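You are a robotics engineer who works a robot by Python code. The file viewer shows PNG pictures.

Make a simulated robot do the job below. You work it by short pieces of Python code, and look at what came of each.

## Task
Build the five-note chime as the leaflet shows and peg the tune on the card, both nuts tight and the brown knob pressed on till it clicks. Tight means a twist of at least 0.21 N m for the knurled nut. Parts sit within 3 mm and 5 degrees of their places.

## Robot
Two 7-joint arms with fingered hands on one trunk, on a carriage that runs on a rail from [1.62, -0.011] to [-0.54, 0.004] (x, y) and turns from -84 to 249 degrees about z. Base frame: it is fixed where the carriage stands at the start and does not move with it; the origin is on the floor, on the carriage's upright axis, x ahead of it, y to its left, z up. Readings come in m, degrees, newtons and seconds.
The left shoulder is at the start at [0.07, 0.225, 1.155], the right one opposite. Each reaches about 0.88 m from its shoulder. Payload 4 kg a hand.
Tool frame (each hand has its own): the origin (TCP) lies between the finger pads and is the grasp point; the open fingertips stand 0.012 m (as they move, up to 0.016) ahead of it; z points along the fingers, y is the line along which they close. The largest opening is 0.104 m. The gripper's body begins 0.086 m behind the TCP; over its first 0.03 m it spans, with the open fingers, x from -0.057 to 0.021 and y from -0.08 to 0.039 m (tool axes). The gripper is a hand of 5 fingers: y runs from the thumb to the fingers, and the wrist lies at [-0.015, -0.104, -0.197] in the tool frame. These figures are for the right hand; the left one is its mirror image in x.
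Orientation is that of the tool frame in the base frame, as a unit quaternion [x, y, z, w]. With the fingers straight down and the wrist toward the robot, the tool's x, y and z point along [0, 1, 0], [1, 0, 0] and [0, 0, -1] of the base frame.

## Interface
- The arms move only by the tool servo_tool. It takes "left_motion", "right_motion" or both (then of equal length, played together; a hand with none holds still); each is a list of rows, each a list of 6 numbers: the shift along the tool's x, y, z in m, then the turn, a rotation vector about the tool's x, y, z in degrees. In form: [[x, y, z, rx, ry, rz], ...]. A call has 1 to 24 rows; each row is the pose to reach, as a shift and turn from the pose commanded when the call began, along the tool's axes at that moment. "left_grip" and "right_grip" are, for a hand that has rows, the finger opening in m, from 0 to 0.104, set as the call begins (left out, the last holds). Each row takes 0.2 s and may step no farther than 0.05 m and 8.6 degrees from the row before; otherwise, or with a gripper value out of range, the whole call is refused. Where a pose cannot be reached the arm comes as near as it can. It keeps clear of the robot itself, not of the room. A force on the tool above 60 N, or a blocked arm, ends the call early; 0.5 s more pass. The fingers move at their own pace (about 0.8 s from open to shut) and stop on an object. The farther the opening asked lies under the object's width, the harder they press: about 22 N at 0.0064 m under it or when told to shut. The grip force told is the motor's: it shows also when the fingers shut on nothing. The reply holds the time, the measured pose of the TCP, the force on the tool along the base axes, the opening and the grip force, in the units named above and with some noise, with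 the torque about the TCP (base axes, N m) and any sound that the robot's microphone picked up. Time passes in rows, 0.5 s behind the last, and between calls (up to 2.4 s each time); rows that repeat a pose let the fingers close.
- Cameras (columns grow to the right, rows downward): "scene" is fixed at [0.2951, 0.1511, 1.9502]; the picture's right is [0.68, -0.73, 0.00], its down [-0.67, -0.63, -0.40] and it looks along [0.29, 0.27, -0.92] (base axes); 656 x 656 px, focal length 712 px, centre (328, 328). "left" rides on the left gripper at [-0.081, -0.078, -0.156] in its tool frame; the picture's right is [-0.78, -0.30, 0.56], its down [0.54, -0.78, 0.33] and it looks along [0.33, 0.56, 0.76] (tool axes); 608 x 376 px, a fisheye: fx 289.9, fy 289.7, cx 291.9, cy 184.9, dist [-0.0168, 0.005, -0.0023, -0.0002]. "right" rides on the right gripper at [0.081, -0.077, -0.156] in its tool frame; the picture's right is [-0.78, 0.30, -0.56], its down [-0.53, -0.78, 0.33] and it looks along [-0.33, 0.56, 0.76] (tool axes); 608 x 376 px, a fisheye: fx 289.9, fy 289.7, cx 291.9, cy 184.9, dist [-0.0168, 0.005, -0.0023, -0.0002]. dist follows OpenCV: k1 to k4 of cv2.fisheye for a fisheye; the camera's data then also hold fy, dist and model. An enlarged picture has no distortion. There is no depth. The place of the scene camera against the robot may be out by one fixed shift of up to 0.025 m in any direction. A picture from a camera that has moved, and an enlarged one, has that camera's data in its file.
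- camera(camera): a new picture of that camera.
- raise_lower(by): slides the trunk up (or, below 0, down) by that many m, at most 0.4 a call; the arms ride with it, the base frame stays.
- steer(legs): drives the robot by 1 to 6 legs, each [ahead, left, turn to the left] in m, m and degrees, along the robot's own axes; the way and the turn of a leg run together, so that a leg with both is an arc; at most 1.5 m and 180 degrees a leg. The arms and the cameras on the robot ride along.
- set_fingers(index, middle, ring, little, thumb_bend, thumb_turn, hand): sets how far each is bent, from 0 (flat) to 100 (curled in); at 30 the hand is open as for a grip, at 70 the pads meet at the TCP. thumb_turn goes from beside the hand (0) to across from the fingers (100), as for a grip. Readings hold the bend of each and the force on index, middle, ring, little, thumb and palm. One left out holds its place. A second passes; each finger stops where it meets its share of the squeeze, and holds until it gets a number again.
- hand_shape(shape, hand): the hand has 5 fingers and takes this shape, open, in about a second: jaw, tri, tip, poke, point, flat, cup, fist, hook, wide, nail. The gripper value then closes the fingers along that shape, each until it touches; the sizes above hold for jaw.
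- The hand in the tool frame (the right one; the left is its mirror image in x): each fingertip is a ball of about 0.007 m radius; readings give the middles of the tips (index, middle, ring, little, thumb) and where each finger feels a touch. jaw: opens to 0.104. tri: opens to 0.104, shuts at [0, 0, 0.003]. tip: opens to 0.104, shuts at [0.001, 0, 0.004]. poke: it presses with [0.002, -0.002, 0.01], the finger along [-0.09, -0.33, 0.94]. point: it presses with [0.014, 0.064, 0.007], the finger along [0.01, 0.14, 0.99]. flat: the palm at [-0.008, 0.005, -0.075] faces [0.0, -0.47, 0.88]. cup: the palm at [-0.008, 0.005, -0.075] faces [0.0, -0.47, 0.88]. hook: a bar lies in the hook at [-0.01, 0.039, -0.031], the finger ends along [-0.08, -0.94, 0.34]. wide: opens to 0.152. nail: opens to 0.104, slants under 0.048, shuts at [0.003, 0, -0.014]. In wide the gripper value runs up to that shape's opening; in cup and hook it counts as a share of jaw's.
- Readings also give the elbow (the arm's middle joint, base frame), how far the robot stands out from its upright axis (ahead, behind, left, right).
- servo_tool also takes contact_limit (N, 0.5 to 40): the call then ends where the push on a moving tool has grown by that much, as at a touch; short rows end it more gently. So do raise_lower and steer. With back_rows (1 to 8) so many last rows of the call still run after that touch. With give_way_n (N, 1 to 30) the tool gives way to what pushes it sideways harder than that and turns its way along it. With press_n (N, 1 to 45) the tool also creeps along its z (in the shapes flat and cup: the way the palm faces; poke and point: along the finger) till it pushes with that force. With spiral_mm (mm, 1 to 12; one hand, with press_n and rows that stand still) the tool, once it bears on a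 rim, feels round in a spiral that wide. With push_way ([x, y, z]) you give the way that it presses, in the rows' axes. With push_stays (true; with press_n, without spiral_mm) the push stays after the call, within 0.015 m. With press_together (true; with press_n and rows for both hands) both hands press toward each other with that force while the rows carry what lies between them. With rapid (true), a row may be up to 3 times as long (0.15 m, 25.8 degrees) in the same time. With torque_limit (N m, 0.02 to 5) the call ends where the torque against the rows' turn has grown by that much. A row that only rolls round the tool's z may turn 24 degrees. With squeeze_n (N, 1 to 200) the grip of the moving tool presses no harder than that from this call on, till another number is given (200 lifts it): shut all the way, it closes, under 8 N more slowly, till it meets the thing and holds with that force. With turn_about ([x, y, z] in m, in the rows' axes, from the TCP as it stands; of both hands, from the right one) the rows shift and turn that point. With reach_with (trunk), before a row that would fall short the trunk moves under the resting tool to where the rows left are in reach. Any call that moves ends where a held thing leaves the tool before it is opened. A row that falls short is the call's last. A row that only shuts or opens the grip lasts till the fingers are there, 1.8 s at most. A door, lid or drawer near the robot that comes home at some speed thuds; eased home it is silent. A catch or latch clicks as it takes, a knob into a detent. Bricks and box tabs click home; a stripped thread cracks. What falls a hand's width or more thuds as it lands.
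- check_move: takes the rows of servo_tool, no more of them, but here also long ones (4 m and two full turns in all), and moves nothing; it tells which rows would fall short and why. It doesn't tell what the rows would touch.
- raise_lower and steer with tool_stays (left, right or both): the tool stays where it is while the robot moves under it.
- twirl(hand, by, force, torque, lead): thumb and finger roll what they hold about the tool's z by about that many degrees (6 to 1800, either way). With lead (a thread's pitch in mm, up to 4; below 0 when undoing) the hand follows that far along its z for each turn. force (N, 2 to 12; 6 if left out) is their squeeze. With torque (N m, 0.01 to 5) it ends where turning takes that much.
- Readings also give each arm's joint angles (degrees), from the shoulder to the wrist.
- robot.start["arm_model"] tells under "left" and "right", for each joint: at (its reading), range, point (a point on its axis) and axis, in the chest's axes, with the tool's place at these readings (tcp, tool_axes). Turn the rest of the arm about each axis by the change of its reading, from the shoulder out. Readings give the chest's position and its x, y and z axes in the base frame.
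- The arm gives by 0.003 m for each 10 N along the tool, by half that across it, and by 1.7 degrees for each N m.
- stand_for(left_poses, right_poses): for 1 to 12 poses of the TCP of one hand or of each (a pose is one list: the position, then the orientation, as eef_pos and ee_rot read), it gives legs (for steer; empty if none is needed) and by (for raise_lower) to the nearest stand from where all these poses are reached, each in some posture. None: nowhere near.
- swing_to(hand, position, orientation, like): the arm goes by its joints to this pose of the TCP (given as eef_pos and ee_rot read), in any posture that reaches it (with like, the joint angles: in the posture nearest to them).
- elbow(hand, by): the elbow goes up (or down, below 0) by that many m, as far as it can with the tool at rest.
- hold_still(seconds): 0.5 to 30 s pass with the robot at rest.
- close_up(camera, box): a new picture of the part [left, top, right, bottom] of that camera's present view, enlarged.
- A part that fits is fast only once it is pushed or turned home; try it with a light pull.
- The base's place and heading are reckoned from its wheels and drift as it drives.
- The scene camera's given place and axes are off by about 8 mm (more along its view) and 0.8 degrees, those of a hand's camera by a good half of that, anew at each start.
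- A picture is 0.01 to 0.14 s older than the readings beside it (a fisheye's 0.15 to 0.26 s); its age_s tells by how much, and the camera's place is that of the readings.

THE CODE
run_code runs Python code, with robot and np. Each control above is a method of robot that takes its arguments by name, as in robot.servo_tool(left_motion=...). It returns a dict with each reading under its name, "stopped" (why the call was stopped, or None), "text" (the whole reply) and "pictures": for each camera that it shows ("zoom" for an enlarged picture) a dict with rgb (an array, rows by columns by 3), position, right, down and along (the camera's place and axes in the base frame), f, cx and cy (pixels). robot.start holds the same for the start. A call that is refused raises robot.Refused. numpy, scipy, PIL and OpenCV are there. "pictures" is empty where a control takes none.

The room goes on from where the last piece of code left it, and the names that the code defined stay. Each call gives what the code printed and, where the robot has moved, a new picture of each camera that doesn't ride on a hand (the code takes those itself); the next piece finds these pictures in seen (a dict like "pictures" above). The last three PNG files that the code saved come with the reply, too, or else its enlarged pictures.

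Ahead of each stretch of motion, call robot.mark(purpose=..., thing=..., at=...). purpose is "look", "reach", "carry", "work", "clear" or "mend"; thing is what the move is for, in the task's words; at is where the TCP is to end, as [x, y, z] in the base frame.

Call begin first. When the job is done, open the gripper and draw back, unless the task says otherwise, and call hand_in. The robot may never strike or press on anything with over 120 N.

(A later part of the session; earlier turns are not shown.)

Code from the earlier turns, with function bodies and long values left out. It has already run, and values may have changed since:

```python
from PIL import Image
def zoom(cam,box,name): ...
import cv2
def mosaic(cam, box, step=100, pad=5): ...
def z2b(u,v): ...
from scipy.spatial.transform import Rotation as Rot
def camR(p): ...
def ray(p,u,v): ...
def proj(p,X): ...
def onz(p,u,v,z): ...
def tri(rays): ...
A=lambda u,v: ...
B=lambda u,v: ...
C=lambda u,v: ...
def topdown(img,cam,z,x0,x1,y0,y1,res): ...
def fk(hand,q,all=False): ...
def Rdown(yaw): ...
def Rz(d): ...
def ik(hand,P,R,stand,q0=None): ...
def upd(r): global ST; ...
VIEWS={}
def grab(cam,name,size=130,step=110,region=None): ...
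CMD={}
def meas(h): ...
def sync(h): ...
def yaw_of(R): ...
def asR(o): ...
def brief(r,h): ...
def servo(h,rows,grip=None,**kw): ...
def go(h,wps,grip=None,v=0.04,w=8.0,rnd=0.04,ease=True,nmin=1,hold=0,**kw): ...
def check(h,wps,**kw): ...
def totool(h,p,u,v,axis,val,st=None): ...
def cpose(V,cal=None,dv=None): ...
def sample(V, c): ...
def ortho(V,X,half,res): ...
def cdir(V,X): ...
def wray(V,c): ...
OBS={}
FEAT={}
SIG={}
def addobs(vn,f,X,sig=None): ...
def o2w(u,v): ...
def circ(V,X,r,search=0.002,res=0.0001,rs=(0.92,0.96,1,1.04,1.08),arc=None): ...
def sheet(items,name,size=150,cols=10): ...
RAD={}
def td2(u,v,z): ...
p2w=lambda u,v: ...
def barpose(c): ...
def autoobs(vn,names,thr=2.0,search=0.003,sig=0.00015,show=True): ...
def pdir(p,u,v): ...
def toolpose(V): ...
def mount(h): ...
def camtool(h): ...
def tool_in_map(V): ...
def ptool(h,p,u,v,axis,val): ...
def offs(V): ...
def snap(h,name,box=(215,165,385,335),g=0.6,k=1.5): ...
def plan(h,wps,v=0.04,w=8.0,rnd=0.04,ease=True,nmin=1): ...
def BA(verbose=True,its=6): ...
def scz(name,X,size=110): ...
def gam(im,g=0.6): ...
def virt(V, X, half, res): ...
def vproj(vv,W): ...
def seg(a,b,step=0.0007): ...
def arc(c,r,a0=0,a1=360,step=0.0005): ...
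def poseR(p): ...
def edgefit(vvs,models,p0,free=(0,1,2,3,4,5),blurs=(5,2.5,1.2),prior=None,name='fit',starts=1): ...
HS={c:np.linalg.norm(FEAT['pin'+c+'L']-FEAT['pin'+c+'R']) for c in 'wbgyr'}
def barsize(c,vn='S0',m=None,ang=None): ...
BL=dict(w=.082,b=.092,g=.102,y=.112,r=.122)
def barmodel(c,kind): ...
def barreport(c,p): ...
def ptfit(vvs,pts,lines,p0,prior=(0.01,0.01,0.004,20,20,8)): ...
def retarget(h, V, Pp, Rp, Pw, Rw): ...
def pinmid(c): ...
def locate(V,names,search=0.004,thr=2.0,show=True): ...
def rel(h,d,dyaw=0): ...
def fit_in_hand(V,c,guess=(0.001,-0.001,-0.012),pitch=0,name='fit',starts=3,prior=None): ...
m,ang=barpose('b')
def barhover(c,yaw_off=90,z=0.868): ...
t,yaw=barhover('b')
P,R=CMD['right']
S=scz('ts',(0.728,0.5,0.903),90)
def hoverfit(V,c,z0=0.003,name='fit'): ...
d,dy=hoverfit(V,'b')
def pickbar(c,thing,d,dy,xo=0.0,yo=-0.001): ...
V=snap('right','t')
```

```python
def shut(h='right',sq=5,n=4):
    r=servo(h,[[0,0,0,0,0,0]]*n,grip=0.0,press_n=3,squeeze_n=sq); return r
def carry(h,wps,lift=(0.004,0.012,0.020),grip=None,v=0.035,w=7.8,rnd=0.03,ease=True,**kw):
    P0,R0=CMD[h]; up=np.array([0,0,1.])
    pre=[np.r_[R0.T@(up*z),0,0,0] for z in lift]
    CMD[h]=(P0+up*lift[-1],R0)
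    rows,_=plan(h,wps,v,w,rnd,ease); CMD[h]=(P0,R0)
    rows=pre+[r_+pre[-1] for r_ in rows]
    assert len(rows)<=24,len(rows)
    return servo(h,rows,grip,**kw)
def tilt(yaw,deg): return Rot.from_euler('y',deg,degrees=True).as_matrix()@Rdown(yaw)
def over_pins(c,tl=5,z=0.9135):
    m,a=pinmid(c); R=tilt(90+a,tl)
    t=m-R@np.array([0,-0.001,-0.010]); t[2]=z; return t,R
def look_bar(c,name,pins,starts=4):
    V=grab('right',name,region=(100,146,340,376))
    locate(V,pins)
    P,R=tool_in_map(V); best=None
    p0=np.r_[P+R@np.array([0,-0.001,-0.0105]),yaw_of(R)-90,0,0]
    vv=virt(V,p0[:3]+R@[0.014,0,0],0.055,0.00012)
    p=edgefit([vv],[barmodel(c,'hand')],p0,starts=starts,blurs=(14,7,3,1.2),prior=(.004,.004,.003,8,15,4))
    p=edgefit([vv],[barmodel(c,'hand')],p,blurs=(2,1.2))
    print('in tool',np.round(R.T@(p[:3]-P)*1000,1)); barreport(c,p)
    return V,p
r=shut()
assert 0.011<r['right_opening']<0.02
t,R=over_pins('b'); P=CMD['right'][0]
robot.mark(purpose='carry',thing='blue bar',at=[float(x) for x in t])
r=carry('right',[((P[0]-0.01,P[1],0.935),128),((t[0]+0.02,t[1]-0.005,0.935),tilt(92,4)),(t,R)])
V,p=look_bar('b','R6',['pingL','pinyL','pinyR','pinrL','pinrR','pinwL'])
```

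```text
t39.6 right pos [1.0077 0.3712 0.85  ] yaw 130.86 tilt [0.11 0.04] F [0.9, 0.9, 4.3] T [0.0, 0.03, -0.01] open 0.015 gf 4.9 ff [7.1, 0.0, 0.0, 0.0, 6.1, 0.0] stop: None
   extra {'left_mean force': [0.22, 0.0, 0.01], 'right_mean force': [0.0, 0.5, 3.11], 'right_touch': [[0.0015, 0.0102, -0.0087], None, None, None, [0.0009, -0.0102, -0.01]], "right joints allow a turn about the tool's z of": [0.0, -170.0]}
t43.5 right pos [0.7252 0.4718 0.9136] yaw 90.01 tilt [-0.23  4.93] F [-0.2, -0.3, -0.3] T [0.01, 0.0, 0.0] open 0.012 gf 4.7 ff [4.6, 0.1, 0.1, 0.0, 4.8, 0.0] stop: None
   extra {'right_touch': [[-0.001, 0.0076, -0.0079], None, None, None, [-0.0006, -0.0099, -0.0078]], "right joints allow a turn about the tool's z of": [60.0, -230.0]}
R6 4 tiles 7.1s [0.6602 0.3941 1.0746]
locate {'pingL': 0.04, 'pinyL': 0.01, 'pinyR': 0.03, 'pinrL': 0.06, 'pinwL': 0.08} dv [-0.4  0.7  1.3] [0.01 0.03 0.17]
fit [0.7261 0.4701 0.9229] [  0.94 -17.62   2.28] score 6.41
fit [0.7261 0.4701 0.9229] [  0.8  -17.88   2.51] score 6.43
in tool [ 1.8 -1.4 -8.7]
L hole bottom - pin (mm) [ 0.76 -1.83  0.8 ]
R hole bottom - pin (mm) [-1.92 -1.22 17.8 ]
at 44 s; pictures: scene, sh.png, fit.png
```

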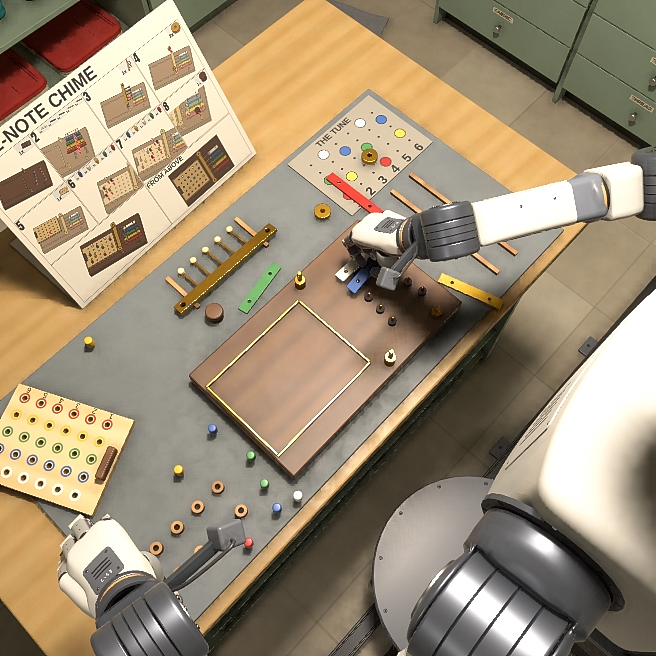

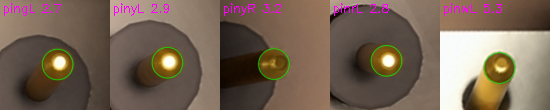

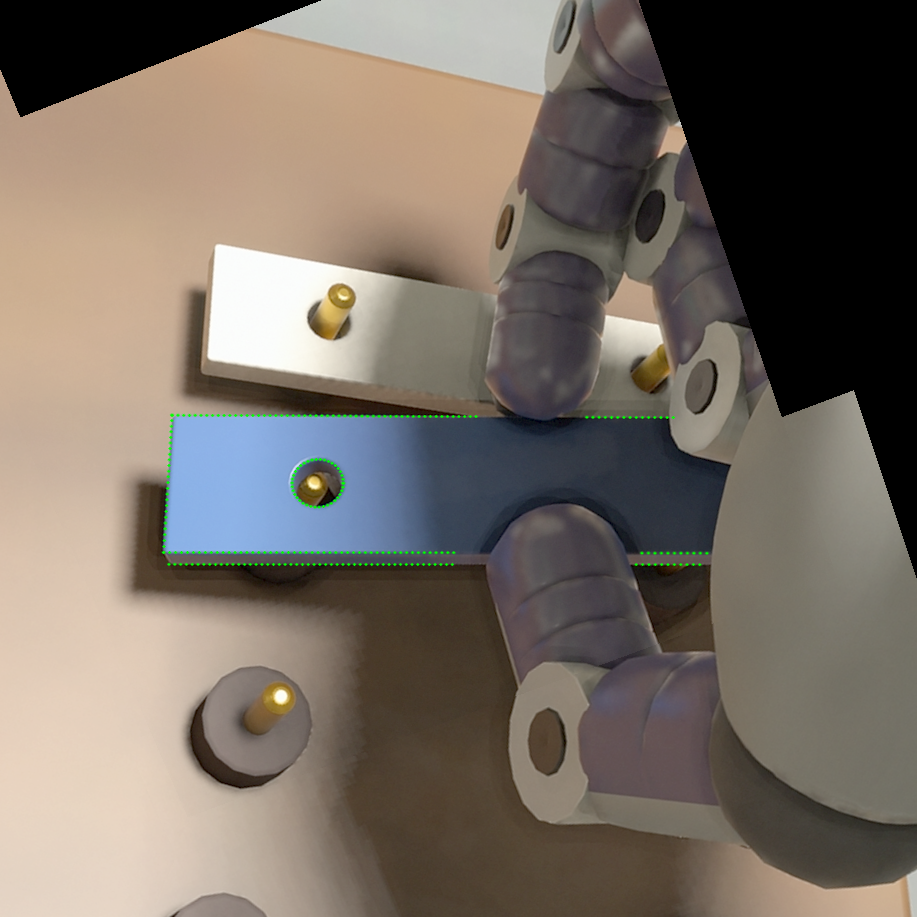

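```python
def bar_wp(c,V,p,zl,pitch):
    m,a=pinmid(c); q=np.r_[0,0,0,a,pitch,p[5]]; Rq=poseR(q)
    ctr=FEAT['pin'+c+'L']+[0,0,zl]-Rq@np.array([-HS[c]/2,0,-0.0047])
    ctr[0]+=(1-np.cos(np.radians(pitch)))*HS[c]/4-0.002*np.sin(np.radians(pitch))*0.5
    return retarget('right',V,p[:3],poseR(p),ctr,Rq)
w1=bar_wp('b',V,p,-0.0005,-12); w2=bar_wp('b',V,p,-0.0055,-3)
print(w1[0]-CMD['right'][0],w2[0]-CMD['right'][0])
robot.mark(purpose='carry',thing='blue bar',at=[float(x) for x in w2[0]])
r=go('right',[w1,w2],v=0.01,w=6,rnd=0.002)
V,p=look_bar('b','R7',['pingL','pinyL','pinyR','pinrL','pinrR','pinwL'])
```

```text
[ 0.0001  0.0015 -0.004 ] [-0.0005  0.0016 -0.0131]
t45.1 right pos [0.7256 0.4732 0.8997] yaw 89.79 tilt [-0.08 19.92] F [0.4, -0.2, -0.1] T [-0.01, 0.01, 0.06] open 0.012 gf 5.5 ff [4.7, 0.0, 0.0, 0.0, 4.7, 0.0] stop: None
   extra {'right_touch': [[-0.0016, 0.007, -0.0083], None, None, None, [-0.0015, -0.0089, -0.0073]], "right joints allow a turn about the tool's z of": [80.0, -40.0]}
R7 4 tiles 6.4s [0.7025 0.3968 1.074 ]
locate {'pingL': 0.02, 'pinyL': 0.04, 'pinyR': 0.05, 'pinrL': 0.05, 'pinwL': 0.05} dv [-0.8  0.1  1. ] [-0.01 -0.    0.21]
fit [0.7274 0.4712 0.9103] [-0.45 -5.96  2.45] score 6.50
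fit [0.7274 0.4711 0.9104] [-0.54 -6.21  2.45] score 6.51
in tool [ 2.1 -1.7 -9.1]
L hole bottom - pin (mm) [-0.07 -0.21 -6.4 ]
R hole bottom - pin (mm) [-0.4  -0.86 -0.4 ]
at 45 s; pictures: scene, sh.png, fit.png
```

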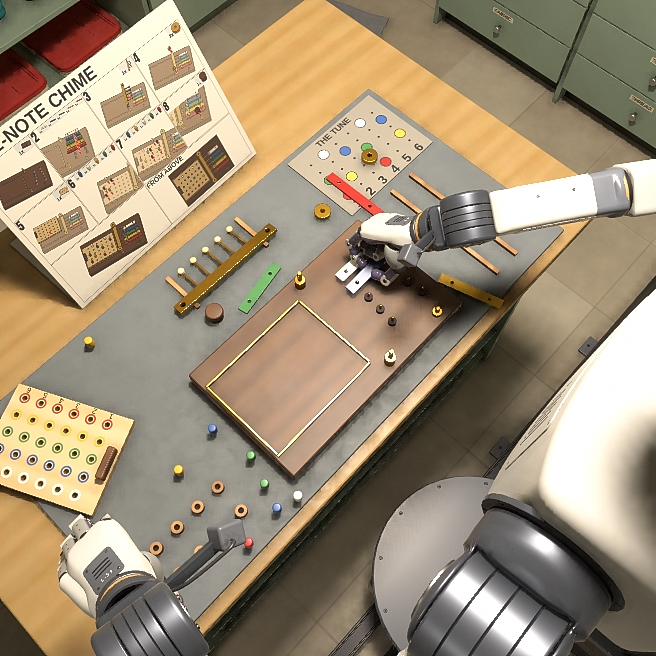

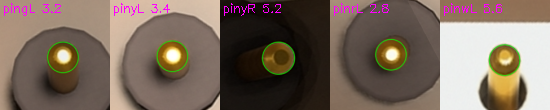

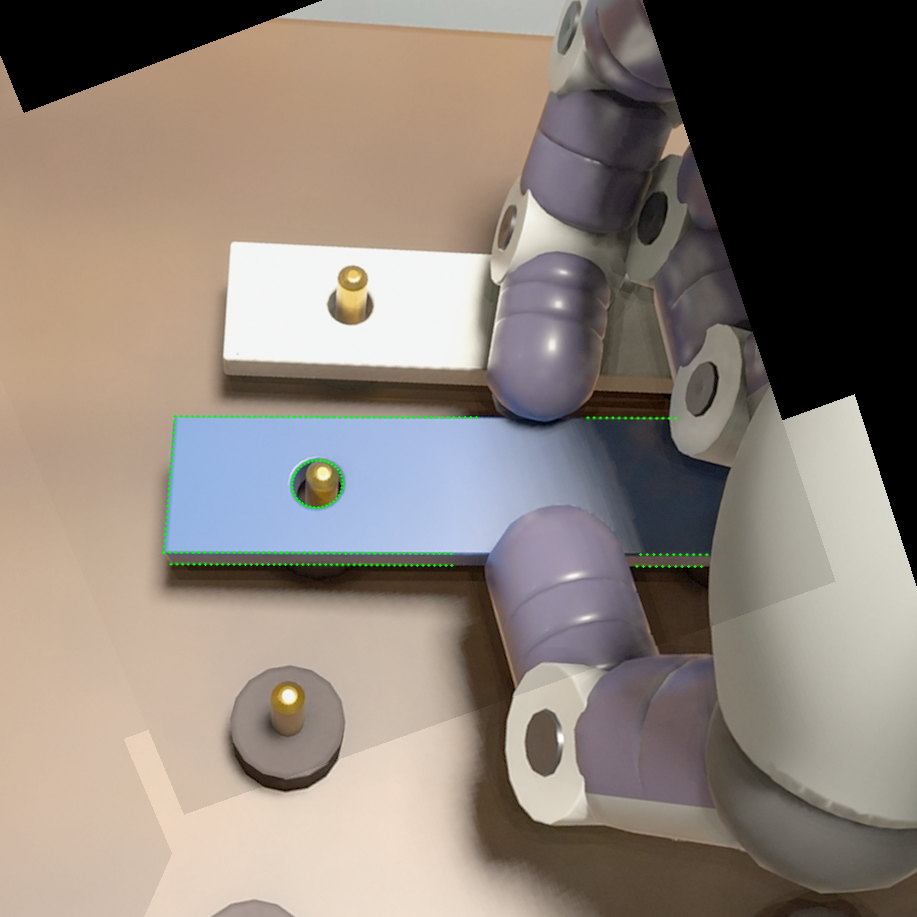

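```python
P,R=rel('right',(0.0002,0.0005,-0.0052),0.4)
robot.mark(purpose='carry',thing='blue bar',at=[float(x) for x in P])
r=go('right',[(P,R)],v=0.004,ease='go',contact_limit=2.0)
V,p=look_bar('b','R8',['pingL','pinyL','pinyR','pinrL','pinrR','pinwL'])
```

```text
t46.0 right pos [0.7273 0.4743 0.8956] yaw 90.15 tilt [-0.26 19.81] F [0.3, 0.3, 0.0] T [0.03, 0.02, -0.01] open 0.012 gf 4.3 ff [4.7, 0.0, 0.0, 0.1, 5.0, 0.0] stop: None
   extra {'right_touch': [[-0.0016, 0.0068, -0.0076], None, None, None, [-0.0005, -0.0103, -0.0072]], "right joints allow a turn about the tool's z of": [120.0, -40.0]}
R8 4 tiles 7.4s [0.7035 0.3979 1.0704]
locate {'pingL': 0.06, 'pinyL': 0.01, 'pinyR': 0.06, 'pinrL': 0.03, 'pinwL': 0.01} dv [-0.6 -0.5 -0.5] [-0.    0.04 -0.04]
fit [0.7278 0.4721 0.9054] [-0.2  -4.99  2.26] score 6.56
fit [0.7278 0.4721 0.9054] [-0.2  -5.    2.27] score 6.57
in tool [ 2.  -1.6 -9.1]
L hole bottom - pin (mm) [  0.13   0.61 -10.88]
R hole bottom - pin (mm) [-0.08  0.3  -6.05]
at 46 s; pictures: scene, sh.png, fit.png
```

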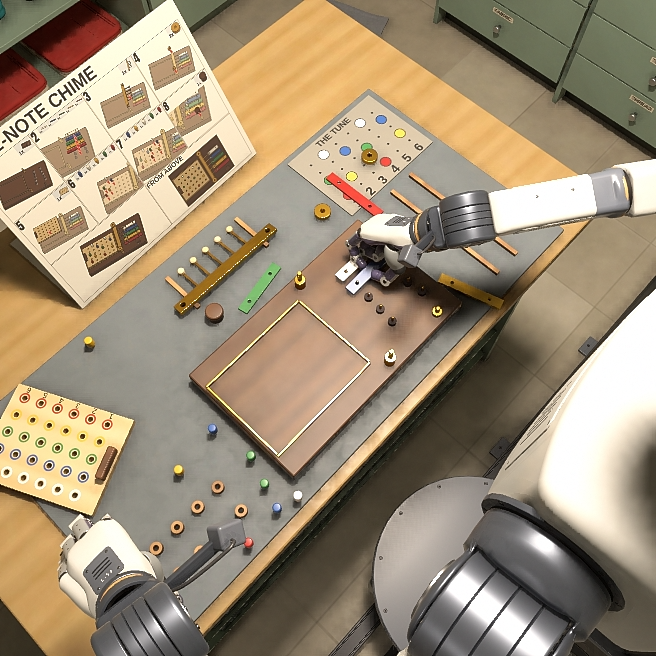

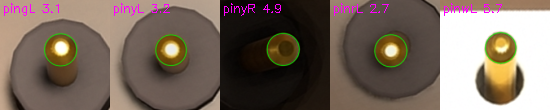

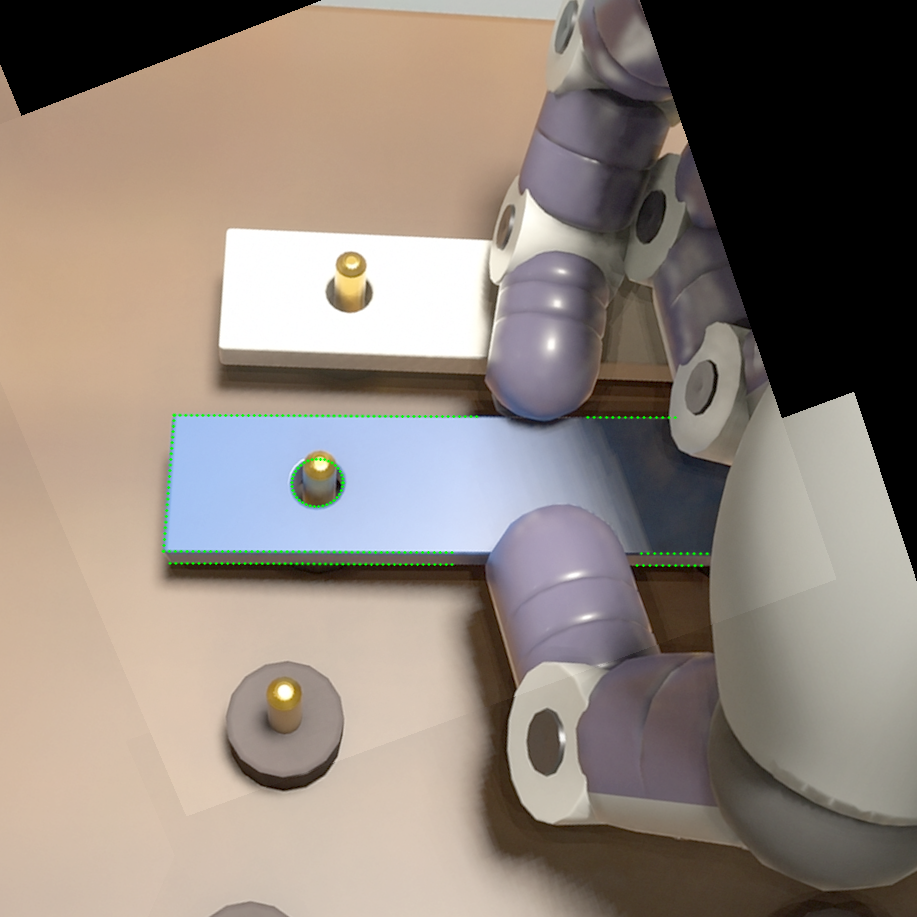

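```python
def gridimg(V,X,half,res,g=0.7,step=0.01):
    im=gam(ortho(V,X,half,res)[0],g).copy(); hx,hy=(half,half) if np.isscalar(half) else half
    nx=int(round(hx/res)); ny=int(round(hy/res))
    for x in np.arange(np.ceil((X[0]-hx)/step)*step,X[0]+hx,step):
        u=int(round((x-X[0])/res+nx)); cv2.line(im,(u,0),(u,8),(0,255,255),1)
        if round(x/step)%2==0: cv2.putText(im,'%.2f'%x,(u-14,20),0,0.4,(255,0,0),1)
    for y in np.arange(np.ceil((X[1]-hy)/step)*step,X[1]+hy,step):
        v=int(round(ny-(y-X[1])/res)); cv2.line(im,(0,v),(8,v),(0,255,255),1)
        if round(y/step)%2==0: cv2.putText(im,'%.2f'%y,(10,v+4),0,0.4,(255,0,0),1)
    return im
print(barpose('g'),barpose('y'),barpose('r'),FEAT['postF'],FEAT['rail1'],FEAT['rail2'],FEAT['nutA'],FEAT['nutB'],FEAT['fNE'])
a=gridimg(VIEWS['R2'],(0.72,0.5,0.891),(0.12,0.19),0.0004); b=gridimg(VIEWS['S0'],(0.72,0.5,0.891),(0.12,0.19),0.0004); c=gridimg(VIEWS['R1'],(0.6,0.5,0.8775),(0.12,0.19),0.0004)
Image.fromarray(np.hstack([a,b,c])).save('o1.png')
# hand outline in the plane x=0.002 (tool), opening 0.027
Vb=VIEWS['R3']; p_,R_=camtool('right'); res=0.0002
gy,gz=np.meshgrid(np.arange(-0.09,0.07,res),np.arange(-0.11,0.01,res))
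W=np.stack([np.full_like(gy,0.004),gy,gz],-1); im=gam(sample(Vb,(W-p_)@R_)[0]).copy()
for y in np.arange(-0.08,0.07,0.01):
    u=int((y+0.09)/res); cv2.line(im,(u,0),(u,im.shape[0]),(0,255,255),1); cv2.putText(im,'%d'%round(y*1000),(u+2,12),0,0.4,(255,0,0),1)
for z in np.arange(-0.1,0.01,0.01):
    v=int((z+0.11)/res); cv2.line(im,(0,v),(im.shape[1],v),(0,255,255),1); cv2.putText(im,'%d'%round(z*1000),(2,v-2),0,0.4,(255,0,0),1)
Image.fromarray(im).save('hand.png')
```

```text
(array([0.5976, 0.5969, 0.8648]), np.float64(11.370326119691109)) (array([0.8356, 0.3367, 0.8648]), np.float64(106.311200807827)) (array([0.8412, 0.6063, 0.8677]), np.float64(90.76421270430627)) [0.6388 0.5408 0.9317] [0.4851 0.6602 0.8779] [0.6796 0.6608 0.8773] [0.7748 0.621  0.8748] [0.9174 0.6395 0.8772] [0.6156 0.5203 0.8959]
at 46 s; pictures: o1.png, hand.png
```

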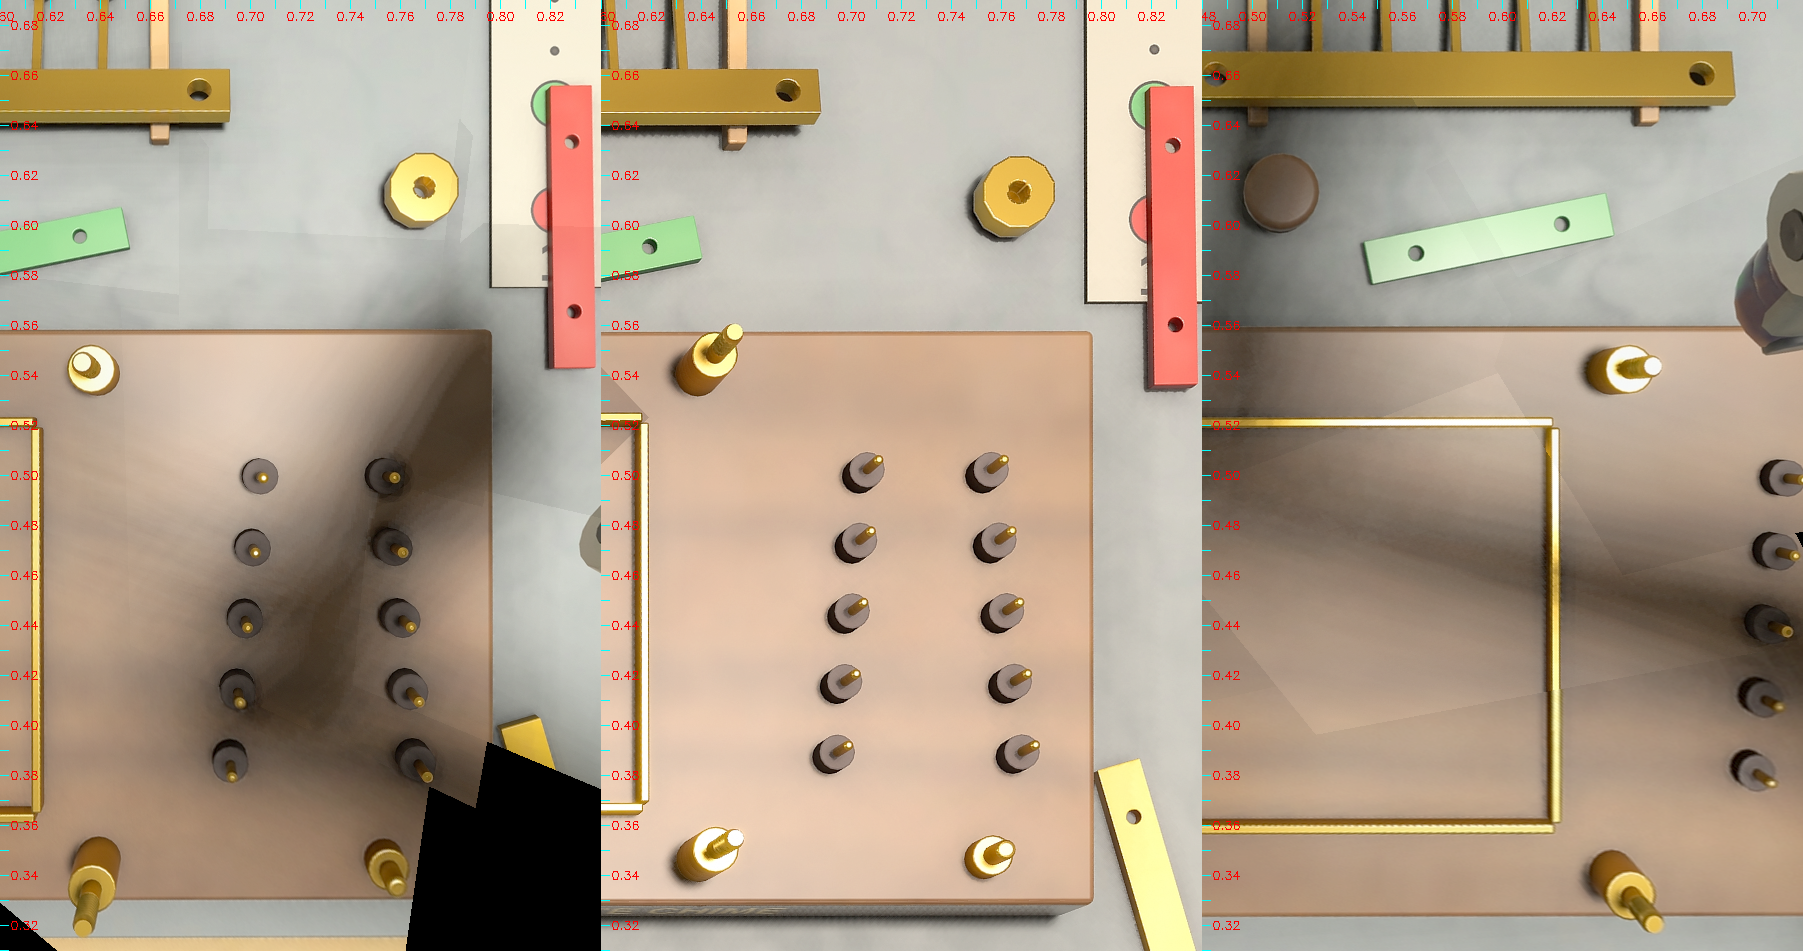

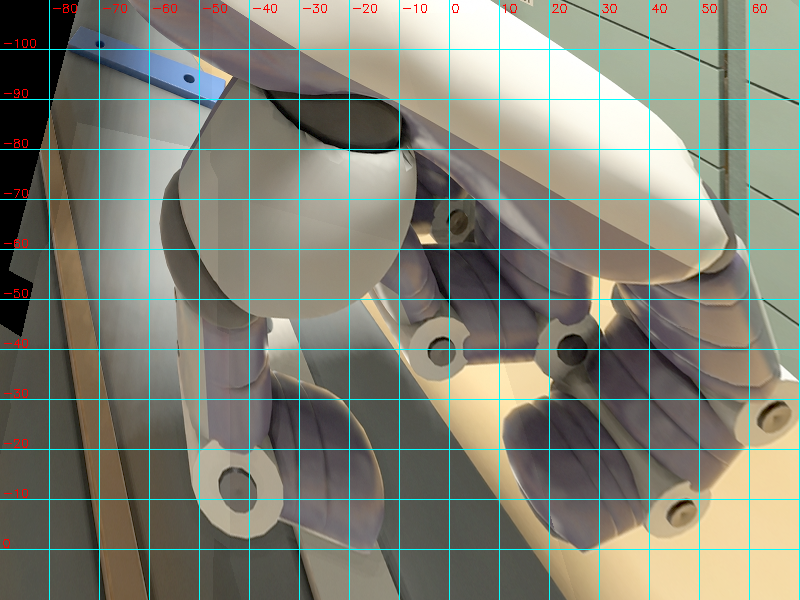

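```python
p=fit_in_hand(VIEWS['t'],'b',guess=(0,-0.001,-0.012),prior=(.01,.01,.002,5,.3,.3))
for vn in('R5','R6','R7','R8'):
    for f,c in VIEWS[vn]['obs']: OBS[(vn,f)]=c; SIG[(vn,f)]=0.00015
BA()
```

```text
fit [1.0074 0.3721 0.8633] [40.83 -0.07 -0.36] score 4.60
  in tool [  0.6   1.3 -11.3] yaw rel -0.05
scene [ 1.7 20.5 12.4] [ 0.31 -0.33 -0.43] sd [2.  1.8 3. ] [0.08 0.08 0.14]
left [ 0.3 -0.9 -4.3] [0.1 0.2 0.3] sd [1.8 1.6 1.5] [0.15 0.12 0.14]
right [ 1.  -5.4 -7.2] [ 0.22  0.12 -0.3 ] sd [1.  1.2 0.9] [0.11 0.1  0.13]
L1 37 med 0.07 max 1.03 nutA dv [ 0.1 -0.1  0.2] [-0.02 -0.   -0.06]
R1 42 med 0.03 max 0.58 c51 dv [ 1.6 -0.   0. ] [ 0.06 -0.11 -0.22]
R2 55 med 0.05 max 0.94 c34 dv [-0.7 -0.8  0.5] [-0.    0.08  0.02]
R3 16 med 0.02 max 0.23 c34 dv [ 1.2  0.9 -0.7] [ 0.02 -0.12  0.07]
R4 6 med 0.05 max 0.08 pinbL dv [-0.5  0.4 -0.4] [-0.    0.03  0.1 ]
R5 4 med 0.09 max 0.16 pingR dv [-1.1 -0.3  1.1] [-0.02  0.02  0.06]
R6 5 med 0.04 max 0.08 pinwL dv [0.2 0.6 0.6] [ 0.04 -0.02  0.08]
R7 5 med 0.05 max 0.09 pinyR dv [-0.2  0.   0.4] [-0.   -0.    0.11]
R8 5 med 0.05 max 0.10 pinyR dv [-0.1 -0.5 -1. ] [-0.04  0.02 -0.09]
S0 55 med 0.03 max 0.25 c21 dv [0. 0. 0.] [0. 0. 0.]
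S1 20 med 0.02 max 0.59 fNE dv [0. 0. 0.] [0. 0. 0.]
{'bar': 0.8647, 'board': 0.8718, 'card': 0.8628, 'grom': 0.8977, 'pin': 0.909} cam in tool [ 0.0862 -0.0762 -0.1628] [-0.0838 -0.0788 -0.1579]
at 46 s; pictures: fit.png
```

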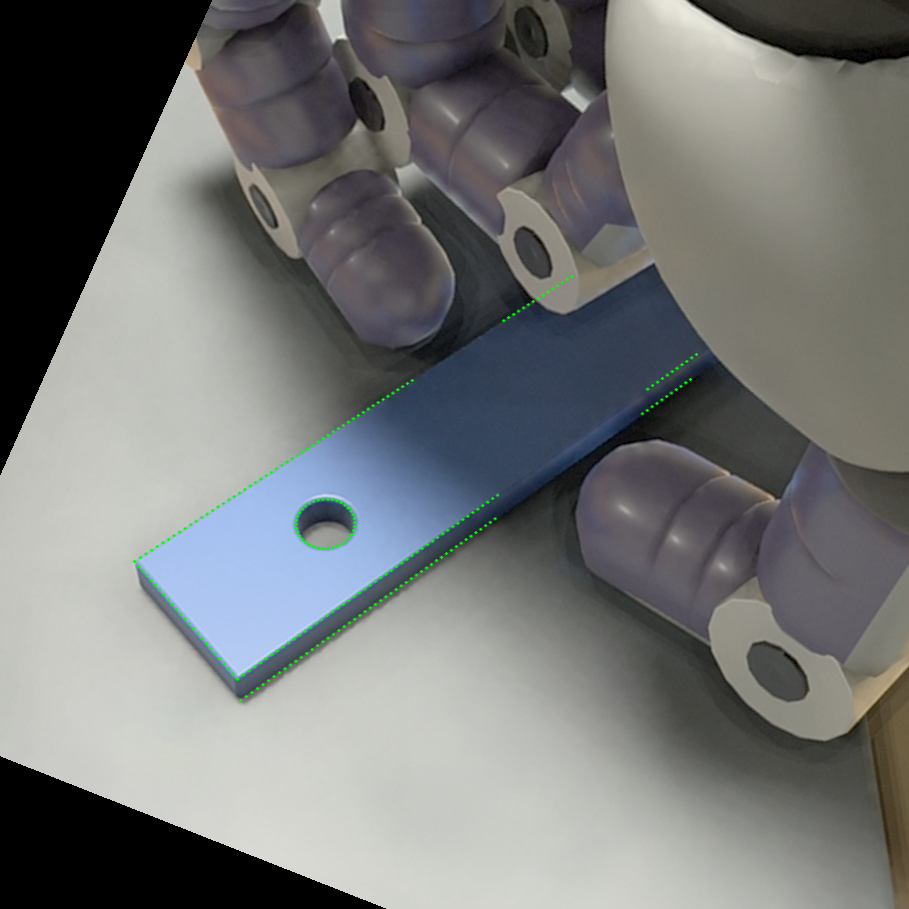

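```python
P,R=CMD['right']; m,ang=barpose('g'); print(m,ang)
robot.mark(purpose='clear',thing='blue bar',at=[0.70,0.50,0.955])
r=carry('right',[(P+[0,0,0.03],tilt(92,15)),((0.68,0.53,0.957),118)],lift=(0,0.0015,0.007),grip=0.023,ease='go',rnd=0.02)
t=m-Rdown(155)@np.array([0.002,0,0]); t[2]=0.893
robot.mark(purpose='reach',thing='green bar',at=[float(x) for x in t])
r=go('right',[((t[0]+0.004,t[1]-0.002,0.955),152),(t,155)],grip=0.044,rnd=0.025,v=0.035)
print(r['right_fingertips'],r['right_joint angles'])
V=snap('right','Gh',box=(190,150,400,360))
S=scz('ts',(0.66,0.54,0.89),150)
Image.fromarray(gam(S['tiles'][0]['rgb'],0.7)).resize((984,984),Image.LANCZOS).save('o1.png')
```

```text
[0.5977 0.5977 0.8646] 11.389263013090652
t49.1 right pos [0.681  0.5303 0.9564] yaw 118.38 tilt [-0.25  0.05] F [-0.1, 0.7, 0.4] T [0.0, 0.07, 0.0] open 0.0234 gf 0.1 ff [0.0, 0.1, 0.0, 0.1, 0.0, 0.0] stop: None
   extra {"right joints allow a turn about the tool's z of": [80.0, -200.0]}
t51.4 right pos [0.5984 0.5981 0.8918] yaw 155.25 tilt [-0.47  0.1 ] F [0.0, 0.3, 0.3] T [0.0, 0.02, 0.0] open 0.0434 gf 0.1 ff [0.0, 0.0, 0.0, 0.0, 0.1, 0.0] stop: None
   extra {"right joints allow a turn about the tool's z of": [140.0, -50.0]}
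[[0.0007, 0.0286, -0.014], [-0.0085, -0.0046, -0.048], [-0.0246, -0.007, -0.0552], [-0.0363, -0.008, -0.0618], [0.0011, -0.0298, -0.0154]] [52.1, 20.2, -69.3, 68.0, 71.6, -48.1, -27.1]
at 51 s; pictures: scene, snap.png, o1.png
```

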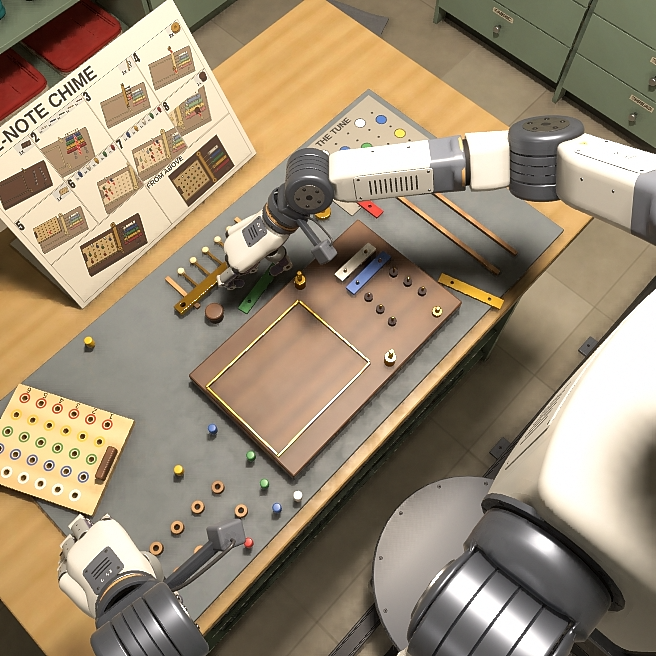

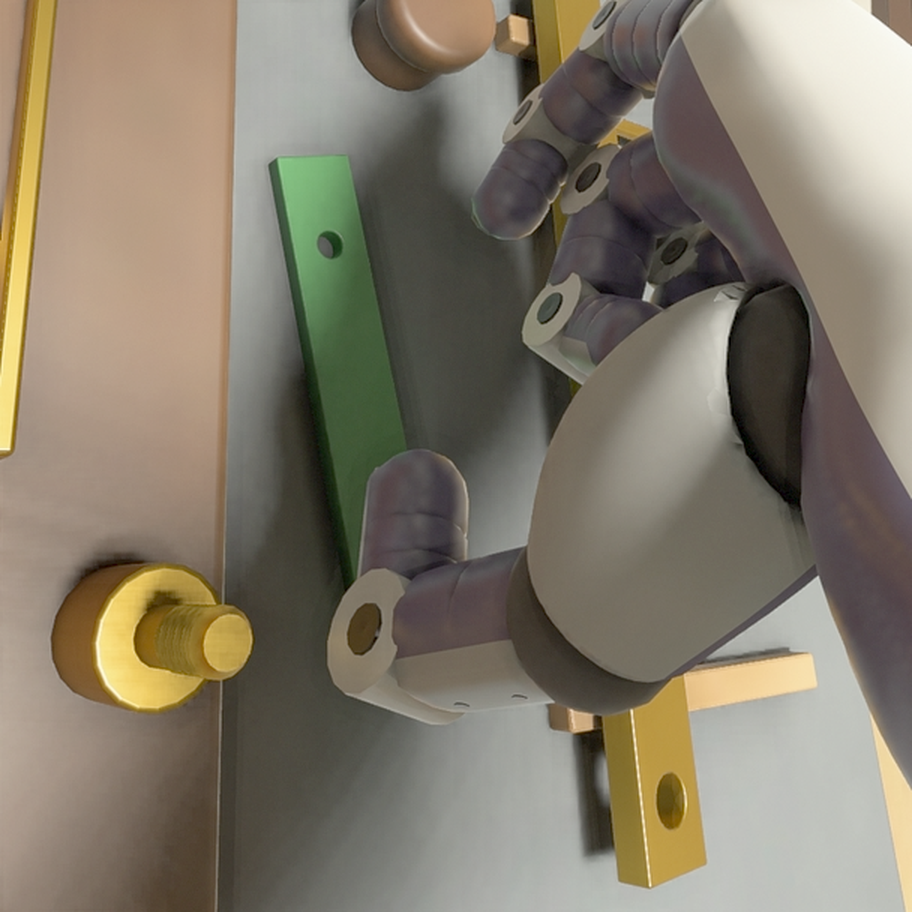

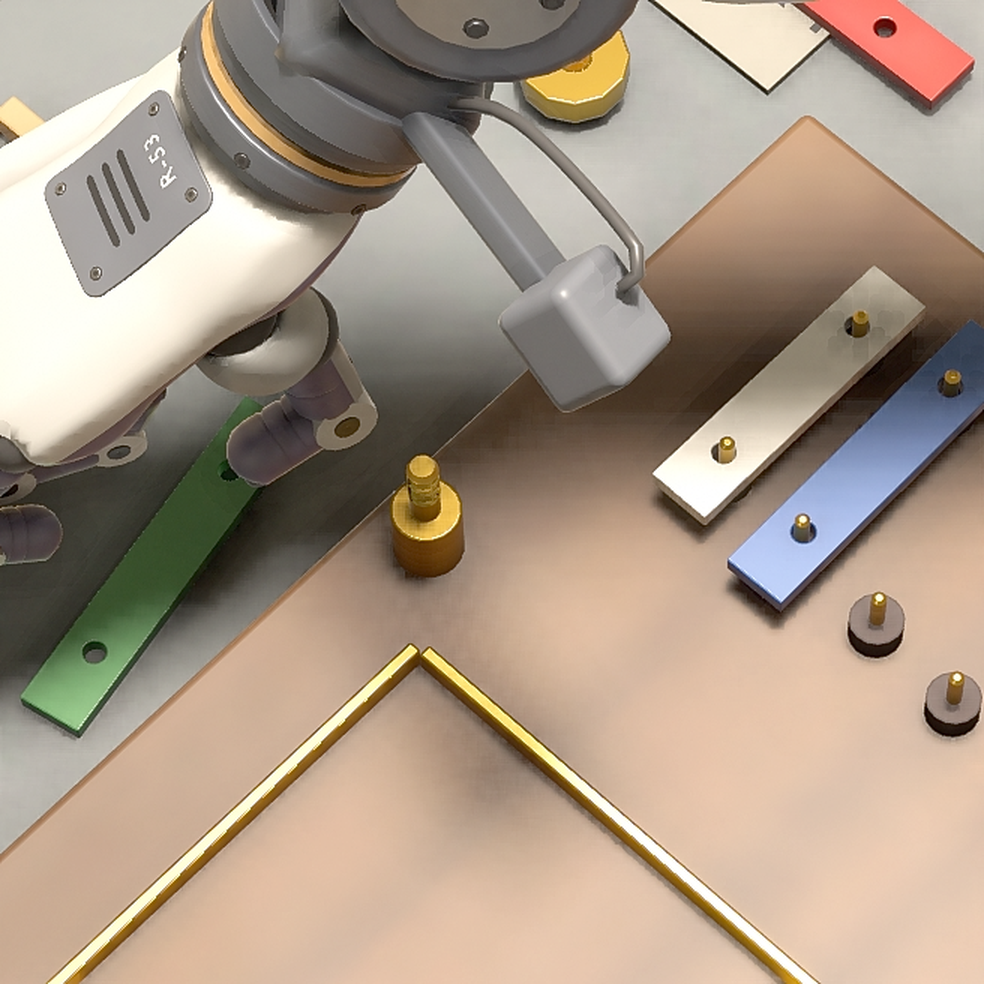

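```python
RAD['postF']=0.003
locate(V,['g1','rail2','postF'],thr=1.5)
P,R=tool_in_map(V); print('tool',P,yaw_of(R))
zt=V['tiles'][0]; zs=S['tiles'][0]
for nm,a,b in(('knuckle',(364,629),(346,427)),('thumb tip',(418,500),(261,449)),('index tip',(508,202),(33,533)),('mid DIP',(549,306),(120,452))):
    X,e=tri([wray(V,pdir(zt,a[0]/1.5,a[1]/1.5)),wray(S,pdir(zs,b[0]/1.5,b[1]/1.5))]); print(nm,X,'tool',np.round(R.T@(X-P)*1000,1),round(e[0]*1000,2))
o=circ(S,FEAT['g1'],0.003); print(o['X']-FEAT['g1'])
```

```text
locate {'g1': 0.02, 'rail2': 0.04, 'postF': 0.05} dv [-2.5 -0.7 -0.5] [0.07 0.09 0.11]
tool [0.5966 0.598  0.8925] 155.44057799239673
knuckle [0.6402 0.57   0.9139] tool [  7.4 -51.3 -21.4] 0.04
thumb tip [0.6228 0.5825 0.91  ] tool [  3.2 -30.2 -17.5] 0.02
index tip [0.5686 0.6078 0.9072] tool [  2.7  29.6 -14.7] 0.05
mid DIP [0.5934 0.6002 0.9254] tool [ -0.6   3.8 -32.9] 0.05
[ 0.0001 -0.0001  0.    ]
at 51 s; pictures: sh.png
```

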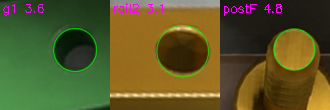

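```python
P,R=rel('right',(0.0022,0.0013,-0.038),-4.4)
robot.mark(purpose='reach',thing='green bar',at=[float(x) for x in P])
r=go('right',[(P+[0,0,0.02],R),(P,R)],v=0.012,ease='go',rnd=0.004,contact_limit=3)
V=snap('right','Gh2',box=(190,150,400,360))
```

```text
t53.5 right pos [0.601  0.6006 0.8553] yaw 150.93 tilt [-0.18 -0.37] F [-0.1, -0.1, 0.7] T [-0.04, 0.01, 0.02] open 0.0434 gf 0.1 ff [0.0, 0.0, 0.0, 0.1, 0.0, 0.1] stop: None
   extra {"right joints allow a turn about the tool's z of": [130.0, -50.0]}
at 54 s; pictures: scene, snap.png
```

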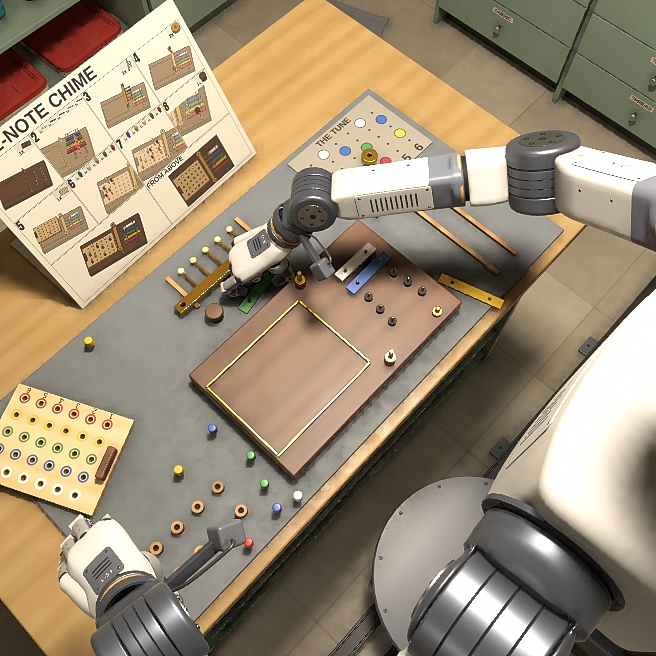

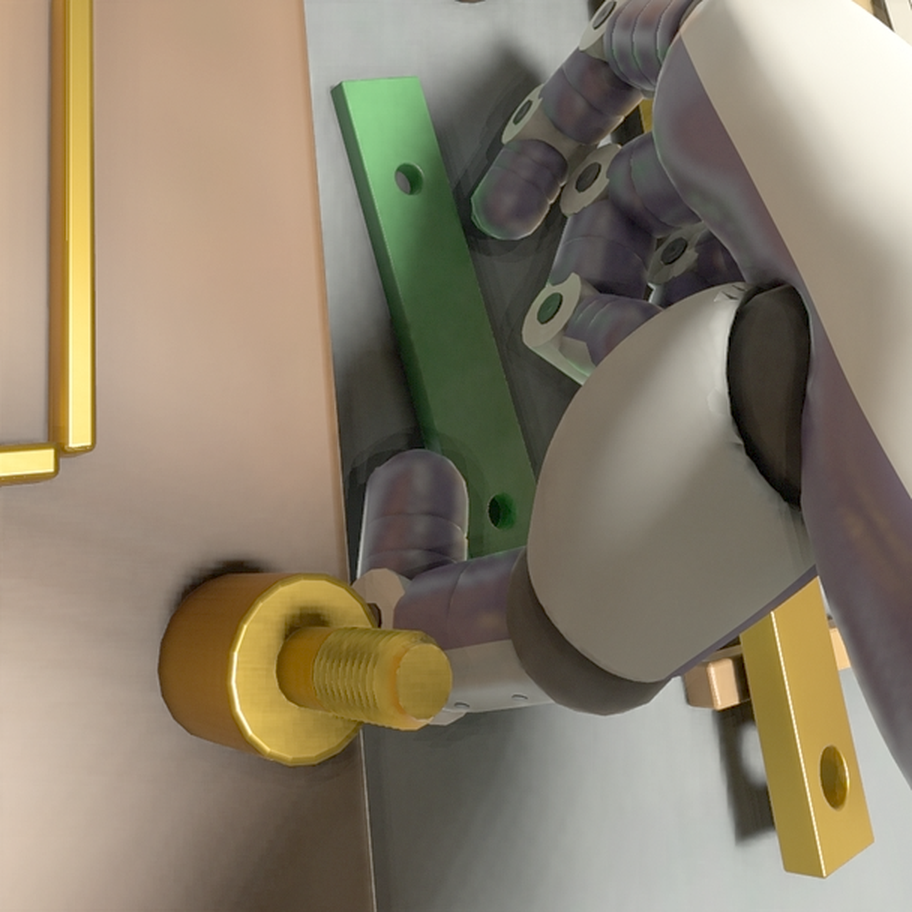

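```python
P,R=rel('right',(-0.001,0.007,-0.001),3)
robot.mark(purpose='work',thing='green bar',at=[float(x) for x in P])
r=go('right',[(P,R)],grip=0.021,v=0.008)
print(r['right_fingertips'])
V=snap('right','Gh3',box=(190,150,400,360))
S=scz('ts',(0.60,0.60,0.87),110)
Image.fromarray(np.hstack([gridimg(v,(0.6,0.605,0.8647),(0.085,0.07),0.0002) for v in(S,V)])).save('o1.png')
```

```text
t54.8 right pos [0.5977 0.6052 0.8529] yaw 153.60 tilt [-0.57  0.05] F [-0.2, -0.4, 0.7] T [-0.01, 0.0, -0.01] open 0.0264 gf 2.5 ff [0.3, 0.1, 0.0, 0.1, 0.2, 0.1] stop: None
   extra {"right joints allow a turn about the tool's z of": [130.0, -40.0]}
[[0.0026, 0.0187, -0.0145], [-0.0093, -0.0039, -0.0478], [-0.0246, -0.007, -0.0552], [-0.0363, -0.008, -0.0618], [0.0021, -0.0212, -0.0157]]
at 55 s; pictures: scene, snap.png, o1.png
```

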